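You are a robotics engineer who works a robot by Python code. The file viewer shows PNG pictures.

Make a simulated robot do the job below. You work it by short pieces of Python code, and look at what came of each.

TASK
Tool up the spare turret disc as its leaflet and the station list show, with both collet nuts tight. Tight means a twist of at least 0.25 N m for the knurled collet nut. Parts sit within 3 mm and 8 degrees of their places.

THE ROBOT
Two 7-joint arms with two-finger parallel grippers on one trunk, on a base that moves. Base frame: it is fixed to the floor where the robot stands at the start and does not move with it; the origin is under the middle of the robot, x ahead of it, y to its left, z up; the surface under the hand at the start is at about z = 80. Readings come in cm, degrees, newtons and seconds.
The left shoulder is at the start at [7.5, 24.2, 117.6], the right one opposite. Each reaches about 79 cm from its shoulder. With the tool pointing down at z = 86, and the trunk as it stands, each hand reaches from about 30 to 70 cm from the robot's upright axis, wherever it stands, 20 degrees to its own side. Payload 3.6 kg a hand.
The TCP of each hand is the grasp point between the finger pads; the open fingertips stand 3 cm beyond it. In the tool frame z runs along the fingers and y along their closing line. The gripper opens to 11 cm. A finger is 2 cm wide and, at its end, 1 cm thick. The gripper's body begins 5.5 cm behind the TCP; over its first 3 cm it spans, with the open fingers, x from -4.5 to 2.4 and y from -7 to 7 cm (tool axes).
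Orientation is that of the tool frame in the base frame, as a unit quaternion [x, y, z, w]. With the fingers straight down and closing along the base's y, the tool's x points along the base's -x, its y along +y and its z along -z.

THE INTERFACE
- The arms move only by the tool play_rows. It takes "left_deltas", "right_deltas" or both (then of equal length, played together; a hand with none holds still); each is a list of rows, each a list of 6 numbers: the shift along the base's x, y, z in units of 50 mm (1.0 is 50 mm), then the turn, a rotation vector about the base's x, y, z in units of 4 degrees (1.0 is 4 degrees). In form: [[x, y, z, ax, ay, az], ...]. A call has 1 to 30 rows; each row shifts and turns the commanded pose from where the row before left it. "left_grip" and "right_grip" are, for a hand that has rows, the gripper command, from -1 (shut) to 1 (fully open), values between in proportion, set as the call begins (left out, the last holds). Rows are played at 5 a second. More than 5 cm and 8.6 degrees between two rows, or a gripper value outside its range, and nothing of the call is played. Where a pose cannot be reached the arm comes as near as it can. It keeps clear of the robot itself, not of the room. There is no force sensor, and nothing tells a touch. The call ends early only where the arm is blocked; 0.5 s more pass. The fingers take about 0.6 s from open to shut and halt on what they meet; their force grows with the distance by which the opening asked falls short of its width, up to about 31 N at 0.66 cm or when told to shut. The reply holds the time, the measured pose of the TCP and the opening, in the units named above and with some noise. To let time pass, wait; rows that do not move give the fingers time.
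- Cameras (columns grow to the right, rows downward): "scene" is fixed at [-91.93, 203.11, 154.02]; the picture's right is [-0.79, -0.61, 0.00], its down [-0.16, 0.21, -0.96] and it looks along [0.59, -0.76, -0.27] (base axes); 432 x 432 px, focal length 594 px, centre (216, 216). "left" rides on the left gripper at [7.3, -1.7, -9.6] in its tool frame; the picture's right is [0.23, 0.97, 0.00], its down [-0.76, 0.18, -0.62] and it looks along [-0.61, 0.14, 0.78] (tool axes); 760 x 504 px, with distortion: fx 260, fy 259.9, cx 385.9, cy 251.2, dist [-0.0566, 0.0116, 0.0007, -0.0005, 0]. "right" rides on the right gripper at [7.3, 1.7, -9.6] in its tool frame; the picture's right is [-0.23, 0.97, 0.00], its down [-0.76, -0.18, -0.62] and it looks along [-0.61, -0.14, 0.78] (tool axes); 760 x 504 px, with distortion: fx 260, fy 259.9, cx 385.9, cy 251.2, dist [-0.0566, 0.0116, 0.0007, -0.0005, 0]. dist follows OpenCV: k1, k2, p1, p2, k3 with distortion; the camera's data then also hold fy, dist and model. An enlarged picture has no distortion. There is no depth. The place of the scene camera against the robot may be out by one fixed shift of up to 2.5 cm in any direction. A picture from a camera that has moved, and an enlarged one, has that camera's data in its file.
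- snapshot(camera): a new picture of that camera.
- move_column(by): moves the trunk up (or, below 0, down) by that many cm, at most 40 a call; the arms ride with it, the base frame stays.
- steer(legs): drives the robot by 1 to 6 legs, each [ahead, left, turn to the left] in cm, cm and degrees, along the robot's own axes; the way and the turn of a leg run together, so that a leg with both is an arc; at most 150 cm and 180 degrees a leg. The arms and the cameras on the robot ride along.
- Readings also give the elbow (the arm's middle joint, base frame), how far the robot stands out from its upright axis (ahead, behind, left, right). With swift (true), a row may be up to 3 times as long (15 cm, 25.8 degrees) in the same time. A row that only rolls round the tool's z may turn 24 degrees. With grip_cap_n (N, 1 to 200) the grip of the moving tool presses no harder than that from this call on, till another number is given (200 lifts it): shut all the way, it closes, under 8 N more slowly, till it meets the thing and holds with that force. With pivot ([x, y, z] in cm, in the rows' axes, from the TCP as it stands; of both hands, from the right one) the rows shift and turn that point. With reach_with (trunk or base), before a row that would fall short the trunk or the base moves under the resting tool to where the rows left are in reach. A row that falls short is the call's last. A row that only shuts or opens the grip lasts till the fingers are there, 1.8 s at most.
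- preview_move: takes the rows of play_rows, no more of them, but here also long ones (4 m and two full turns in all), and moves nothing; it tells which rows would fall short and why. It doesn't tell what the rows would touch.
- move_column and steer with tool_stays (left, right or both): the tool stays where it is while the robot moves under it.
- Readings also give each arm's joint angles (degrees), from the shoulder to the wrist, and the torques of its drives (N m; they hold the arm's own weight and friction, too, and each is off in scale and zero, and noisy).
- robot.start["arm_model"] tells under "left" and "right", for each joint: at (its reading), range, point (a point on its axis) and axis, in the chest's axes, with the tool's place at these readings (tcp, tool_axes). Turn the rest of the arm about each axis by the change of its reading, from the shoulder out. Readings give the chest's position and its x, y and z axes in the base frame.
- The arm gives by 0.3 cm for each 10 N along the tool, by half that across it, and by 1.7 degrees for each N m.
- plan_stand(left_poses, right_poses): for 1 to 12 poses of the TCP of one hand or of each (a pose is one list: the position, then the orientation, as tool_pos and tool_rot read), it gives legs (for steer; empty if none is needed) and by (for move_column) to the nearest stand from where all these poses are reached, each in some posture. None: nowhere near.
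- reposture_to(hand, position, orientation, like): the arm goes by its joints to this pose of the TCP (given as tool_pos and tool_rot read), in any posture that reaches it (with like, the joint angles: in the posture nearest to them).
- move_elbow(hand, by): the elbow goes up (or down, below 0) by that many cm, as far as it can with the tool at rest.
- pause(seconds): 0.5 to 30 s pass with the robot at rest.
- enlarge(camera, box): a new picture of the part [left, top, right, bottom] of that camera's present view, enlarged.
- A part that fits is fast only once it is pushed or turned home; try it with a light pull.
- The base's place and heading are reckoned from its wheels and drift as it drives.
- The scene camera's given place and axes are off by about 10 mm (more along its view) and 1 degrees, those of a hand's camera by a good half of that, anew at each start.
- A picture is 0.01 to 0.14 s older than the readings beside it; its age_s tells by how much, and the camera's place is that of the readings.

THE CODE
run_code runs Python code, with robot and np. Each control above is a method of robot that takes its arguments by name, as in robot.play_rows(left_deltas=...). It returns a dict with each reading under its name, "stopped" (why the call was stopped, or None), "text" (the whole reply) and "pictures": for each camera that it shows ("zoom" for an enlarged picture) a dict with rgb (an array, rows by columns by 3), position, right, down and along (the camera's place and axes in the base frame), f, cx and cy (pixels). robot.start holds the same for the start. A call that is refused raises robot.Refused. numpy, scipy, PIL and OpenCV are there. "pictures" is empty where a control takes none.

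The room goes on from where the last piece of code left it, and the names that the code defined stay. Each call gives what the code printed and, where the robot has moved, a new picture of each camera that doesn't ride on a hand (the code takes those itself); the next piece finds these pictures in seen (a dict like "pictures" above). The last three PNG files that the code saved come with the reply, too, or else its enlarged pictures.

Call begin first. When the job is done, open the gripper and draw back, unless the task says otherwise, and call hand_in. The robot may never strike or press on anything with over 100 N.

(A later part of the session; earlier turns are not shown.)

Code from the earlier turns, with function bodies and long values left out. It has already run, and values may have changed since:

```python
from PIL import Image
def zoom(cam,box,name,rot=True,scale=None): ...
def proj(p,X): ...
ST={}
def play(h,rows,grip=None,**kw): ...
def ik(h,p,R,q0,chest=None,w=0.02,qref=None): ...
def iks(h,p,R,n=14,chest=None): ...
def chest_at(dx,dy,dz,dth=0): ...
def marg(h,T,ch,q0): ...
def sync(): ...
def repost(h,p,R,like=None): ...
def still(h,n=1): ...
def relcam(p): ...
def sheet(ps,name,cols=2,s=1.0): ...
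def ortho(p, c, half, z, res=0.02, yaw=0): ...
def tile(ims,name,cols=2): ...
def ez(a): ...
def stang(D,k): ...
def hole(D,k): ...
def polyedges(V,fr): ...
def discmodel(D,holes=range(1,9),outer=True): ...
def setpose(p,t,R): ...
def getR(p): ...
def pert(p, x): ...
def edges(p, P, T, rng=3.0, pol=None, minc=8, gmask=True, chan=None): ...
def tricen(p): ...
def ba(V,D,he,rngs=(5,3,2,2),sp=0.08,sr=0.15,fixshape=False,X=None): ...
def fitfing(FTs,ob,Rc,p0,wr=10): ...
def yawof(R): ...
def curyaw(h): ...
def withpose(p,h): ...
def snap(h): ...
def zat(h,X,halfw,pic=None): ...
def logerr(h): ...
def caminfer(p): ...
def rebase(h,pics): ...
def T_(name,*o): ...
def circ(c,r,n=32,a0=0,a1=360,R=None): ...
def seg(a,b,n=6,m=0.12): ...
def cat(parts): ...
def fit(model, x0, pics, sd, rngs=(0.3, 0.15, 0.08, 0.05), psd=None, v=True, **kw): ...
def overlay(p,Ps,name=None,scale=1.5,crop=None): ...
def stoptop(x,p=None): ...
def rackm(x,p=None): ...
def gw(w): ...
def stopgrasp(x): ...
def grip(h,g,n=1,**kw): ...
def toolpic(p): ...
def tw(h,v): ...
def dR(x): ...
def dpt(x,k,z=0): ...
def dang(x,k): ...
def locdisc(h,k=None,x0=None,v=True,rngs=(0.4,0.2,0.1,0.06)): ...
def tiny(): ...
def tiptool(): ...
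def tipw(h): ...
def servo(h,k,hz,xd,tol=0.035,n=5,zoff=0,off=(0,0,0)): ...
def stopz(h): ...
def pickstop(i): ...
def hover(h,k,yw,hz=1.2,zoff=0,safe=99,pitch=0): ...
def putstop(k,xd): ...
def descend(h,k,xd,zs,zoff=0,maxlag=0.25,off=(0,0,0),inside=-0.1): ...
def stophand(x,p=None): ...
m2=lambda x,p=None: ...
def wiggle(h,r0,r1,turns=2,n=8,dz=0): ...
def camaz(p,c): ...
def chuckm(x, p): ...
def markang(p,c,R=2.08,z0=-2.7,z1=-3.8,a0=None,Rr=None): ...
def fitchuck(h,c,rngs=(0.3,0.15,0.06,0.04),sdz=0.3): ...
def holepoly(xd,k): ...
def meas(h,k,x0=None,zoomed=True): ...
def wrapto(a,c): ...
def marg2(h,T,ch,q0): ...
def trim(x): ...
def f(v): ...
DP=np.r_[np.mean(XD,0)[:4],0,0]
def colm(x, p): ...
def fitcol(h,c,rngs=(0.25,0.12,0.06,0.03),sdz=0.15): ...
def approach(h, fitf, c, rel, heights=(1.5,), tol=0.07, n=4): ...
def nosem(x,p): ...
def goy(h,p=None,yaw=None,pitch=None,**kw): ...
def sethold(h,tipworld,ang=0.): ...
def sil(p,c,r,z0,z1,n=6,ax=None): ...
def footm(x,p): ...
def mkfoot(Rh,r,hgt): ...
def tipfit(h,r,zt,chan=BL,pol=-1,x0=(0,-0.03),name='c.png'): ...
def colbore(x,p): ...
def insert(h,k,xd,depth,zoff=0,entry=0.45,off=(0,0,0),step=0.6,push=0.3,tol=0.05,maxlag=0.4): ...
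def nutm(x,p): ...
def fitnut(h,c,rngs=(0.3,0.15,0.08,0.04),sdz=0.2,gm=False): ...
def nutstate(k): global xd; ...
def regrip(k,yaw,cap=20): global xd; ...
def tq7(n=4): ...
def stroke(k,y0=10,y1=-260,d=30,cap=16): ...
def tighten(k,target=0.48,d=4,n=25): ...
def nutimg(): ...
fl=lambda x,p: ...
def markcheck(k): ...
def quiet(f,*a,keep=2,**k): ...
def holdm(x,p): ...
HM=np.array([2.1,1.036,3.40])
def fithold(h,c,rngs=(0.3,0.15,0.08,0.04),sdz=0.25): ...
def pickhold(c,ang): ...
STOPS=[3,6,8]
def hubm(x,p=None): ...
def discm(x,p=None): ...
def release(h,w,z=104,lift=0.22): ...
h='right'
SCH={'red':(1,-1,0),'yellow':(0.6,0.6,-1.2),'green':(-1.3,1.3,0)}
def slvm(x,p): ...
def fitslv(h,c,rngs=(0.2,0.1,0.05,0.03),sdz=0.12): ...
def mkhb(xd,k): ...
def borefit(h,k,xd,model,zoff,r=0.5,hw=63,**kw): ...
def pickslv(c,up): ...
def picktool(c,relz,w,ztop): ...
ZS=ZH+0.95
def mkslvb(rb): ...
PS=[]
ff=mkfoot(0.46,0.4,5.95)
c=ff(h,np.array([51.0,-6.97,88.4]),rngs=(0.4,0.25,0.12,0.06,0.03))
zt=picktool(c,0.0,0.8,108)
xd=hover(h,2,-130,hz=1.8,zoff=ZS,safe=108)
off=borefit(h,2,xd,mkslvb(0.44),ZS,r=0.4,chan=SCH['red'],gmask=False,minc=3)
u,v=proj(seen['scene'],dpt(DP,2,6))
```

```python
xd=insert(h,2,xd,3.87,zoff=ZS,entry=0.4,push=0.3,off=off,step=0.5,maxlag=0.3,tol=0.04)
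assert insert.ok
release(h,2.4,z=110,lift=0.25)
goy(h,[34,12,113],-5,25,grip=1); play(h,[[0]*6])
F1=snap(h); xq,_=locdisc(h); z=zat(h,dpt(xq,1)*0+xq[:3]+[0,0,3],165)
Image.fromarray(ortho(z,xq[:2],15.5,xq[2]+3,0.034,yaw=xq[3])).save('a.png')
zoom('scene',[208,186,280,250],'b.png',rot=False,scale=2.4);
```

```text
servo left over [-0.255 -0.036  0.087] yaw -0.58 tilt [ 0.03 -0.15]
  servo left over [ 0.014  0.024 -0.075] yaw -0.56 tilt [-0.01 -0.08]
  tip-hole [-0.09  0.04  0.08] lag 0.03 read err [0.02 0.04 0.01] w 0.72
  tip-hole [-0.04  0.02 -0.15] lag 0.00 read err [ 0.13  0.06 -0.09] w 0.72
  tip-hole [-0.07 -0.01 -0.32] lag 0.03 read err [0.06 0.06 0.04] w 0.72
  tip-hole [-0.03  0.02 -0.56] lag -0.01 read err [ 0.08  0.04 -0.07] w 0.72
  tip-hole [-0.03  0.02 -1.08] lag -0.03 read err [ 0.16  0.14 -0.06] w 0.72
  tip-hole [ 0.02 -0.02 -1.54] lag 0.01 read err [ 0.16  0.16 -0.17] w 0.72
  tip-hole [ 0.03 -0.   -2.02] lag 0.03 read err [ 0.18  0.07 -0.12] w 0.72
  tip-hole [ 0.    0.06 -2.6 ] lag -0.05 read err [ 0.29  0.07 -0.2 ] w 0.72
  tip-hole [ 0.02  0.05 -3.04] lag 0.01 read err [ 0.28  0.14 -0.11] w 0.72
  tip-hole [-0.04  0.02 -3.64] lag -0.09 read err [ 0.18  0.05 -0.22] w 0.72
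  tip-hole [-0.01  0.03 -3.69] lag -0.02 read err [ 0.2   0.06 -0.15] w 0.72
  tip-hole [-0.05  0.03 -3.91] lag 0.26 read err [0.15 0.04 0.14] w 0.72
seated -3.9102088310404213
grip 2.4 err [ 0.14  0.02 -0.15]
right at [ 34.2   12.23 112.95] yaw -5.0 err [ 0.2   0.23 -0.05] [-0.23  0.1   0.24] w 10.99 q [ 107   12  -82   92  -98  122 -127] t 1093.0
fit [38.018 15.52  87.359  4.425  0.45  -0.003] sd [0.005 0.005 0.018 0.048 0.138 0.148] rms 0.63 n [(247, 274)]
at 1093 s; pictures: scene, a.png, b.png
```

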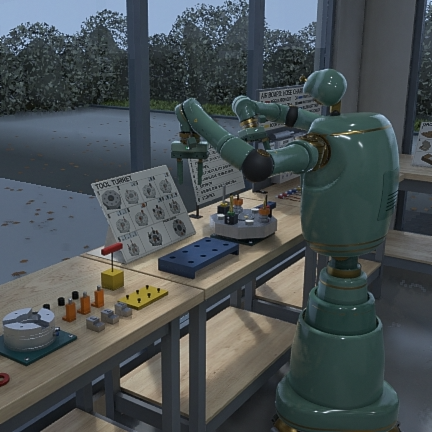

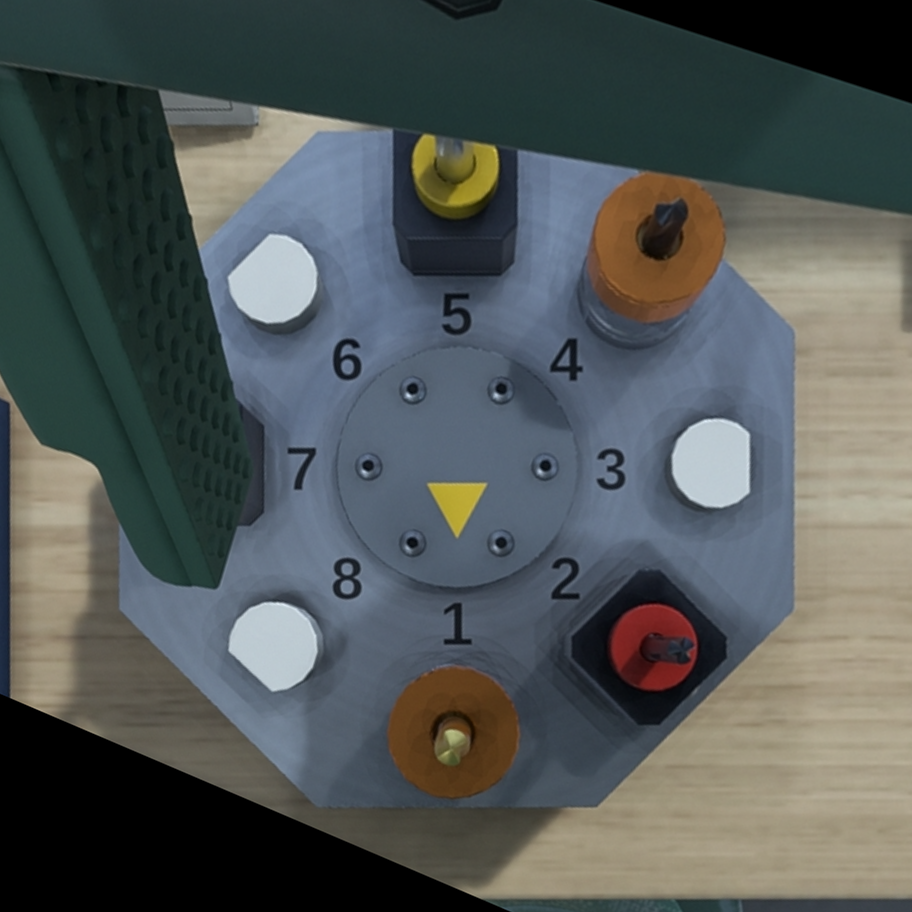

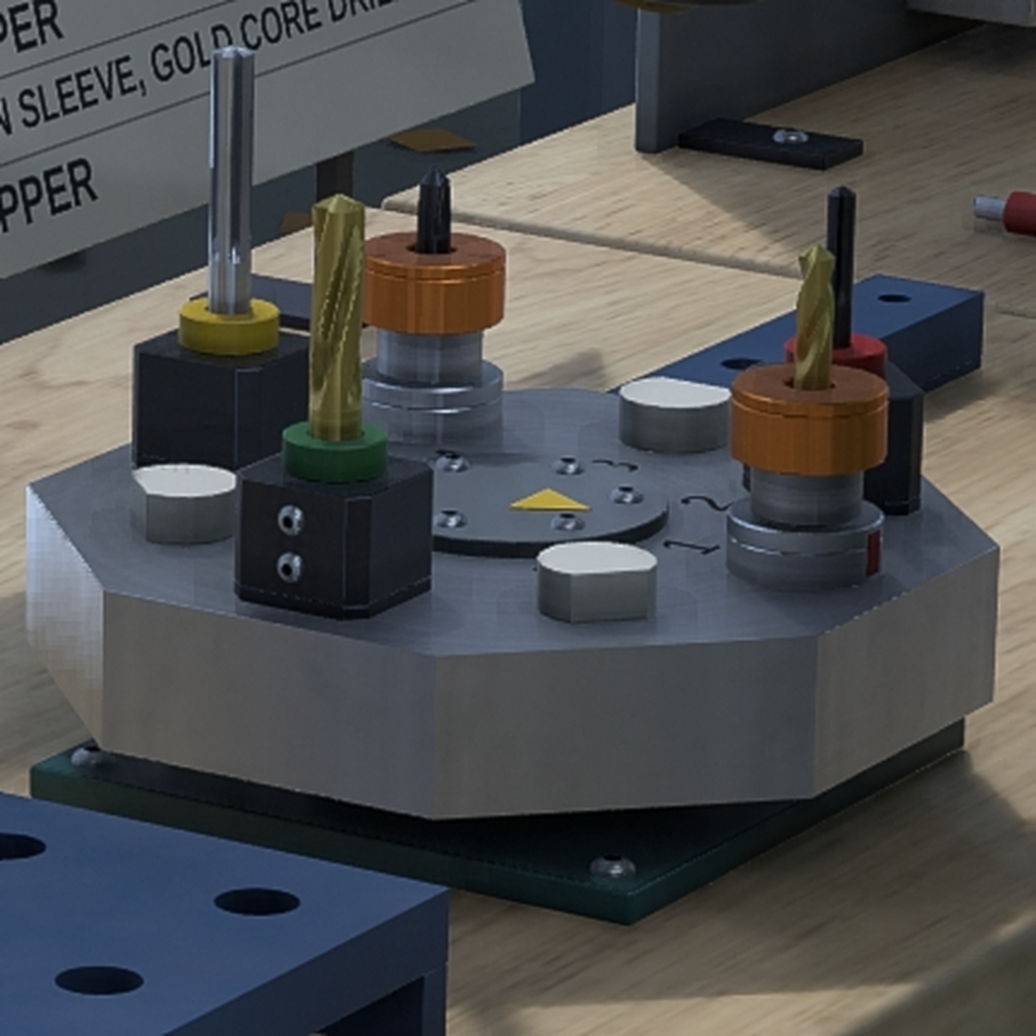

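```python
def check(ks):
    xq,_=locdisc(h,v=False); base=snap(h)
    for k in ks:
        if k in STOPS:
            c=dpt(xq,k,1.385); z=zat(h,c,63,base); x=fit(stoptop,np.r_[c,dang(xq,k),1.582,1.2],[z],[.3,.3,0,10,0,0],rngs=(0.15,0.08,0.05),v=False)
        else:
            c=dpt(xq,k,3.4); z=zat(h,c,70,base); x=fit(holdm,np.r_[c,dang(xq,k),HM],[z],[.3,.3,0,10,0,0,0],rngs=(0.15,0.08,0.05),v=False,minc=3,gmask=False)
        print(k,'offset',np.round(x[:2]-c[:2],2),'angle %.1f'%(x[3]-dang(xq,k)),'n',fit.obs[0][2].sum())
    return xq
goy(h,[43,17,112],-5,15,v=False); play(h,[[0]*6]); xq=check([3,5,6,7,8,2])
z=zat(h,xq[:3]+[0,0,3],190); Image.fromarray(ortho(z,xq[:2],15.5,xq[2]+3,0.036,yaw=xq[3])).save('a.png')
goy(h,[36,-20,112],-10,0); grip('left',1,n=2)
zoom('scene',[165,120,265,220],'b.png',rot=False,scale=2);
```

```text
3 offset [0.05 0.02] angle -0.0 n 40
5 offset [0.11 0.06] angle -0.1 n 28
6 offset [0.06 0.05] angle 0.1 n 40
7 offset [0.05 0.06] angle -0.1 n 31
8 offset [0.04 0.03] angle 2.1 n 40
2 offset [0.03 0.04] angle -0.4 n 32
right at [ 35.8  -19.77 111.88] yaw -10.0 err [-0.2   0.23 -0.12] [-0.1   0.12  0.02] w 10.99 q [ 122   73  -93  128 -117  127 -153] t 1098.7
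grip 10.95 err [0.18 0.3  0.02]
at 1100 s; pictures: scene, a.png, b.png
```

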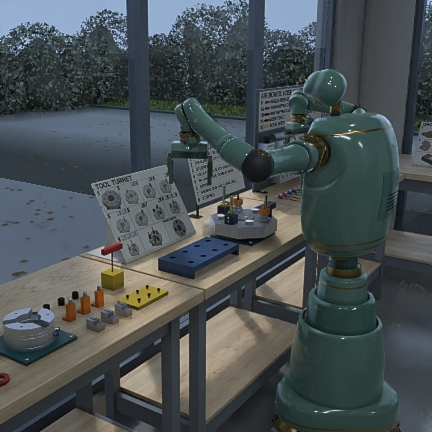

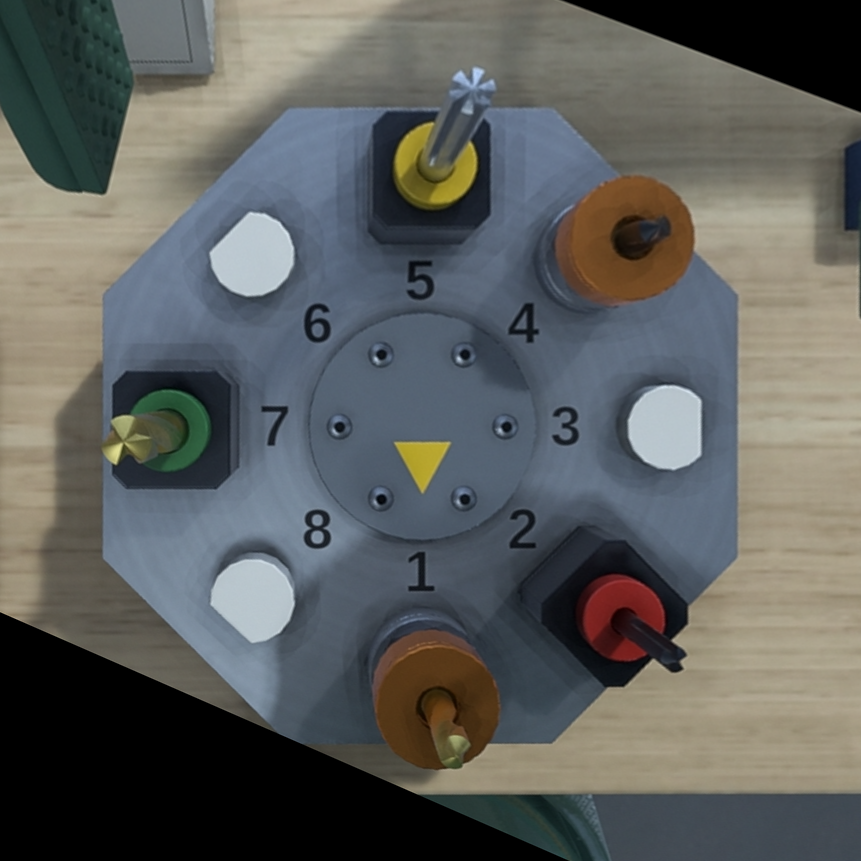

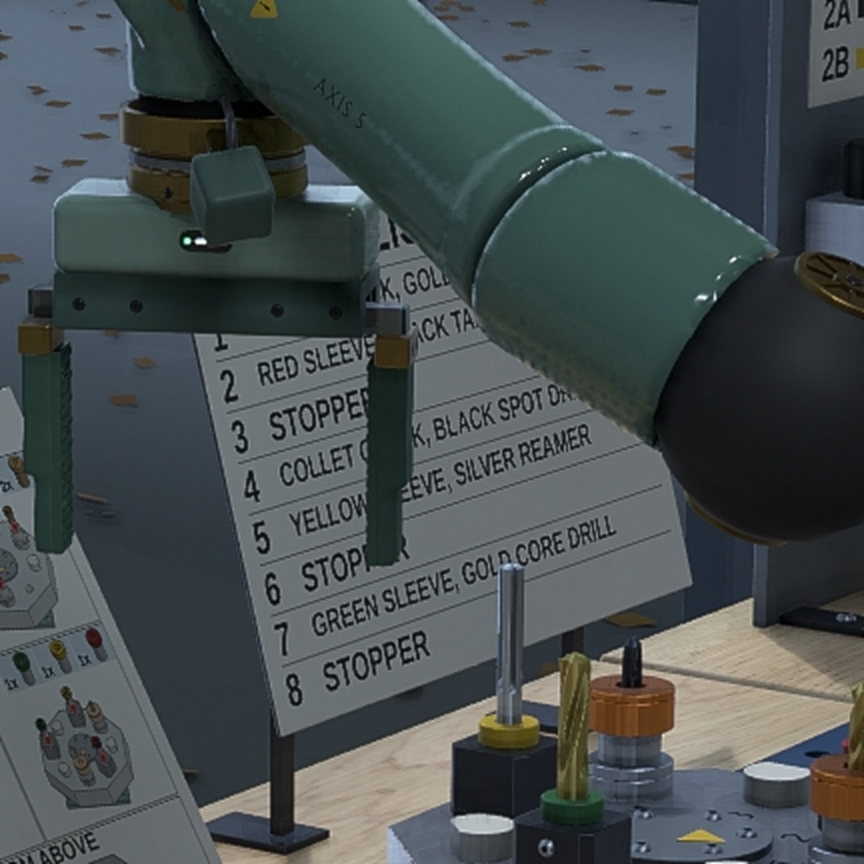

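Request:
hand_in()

```text
Handed in.
```

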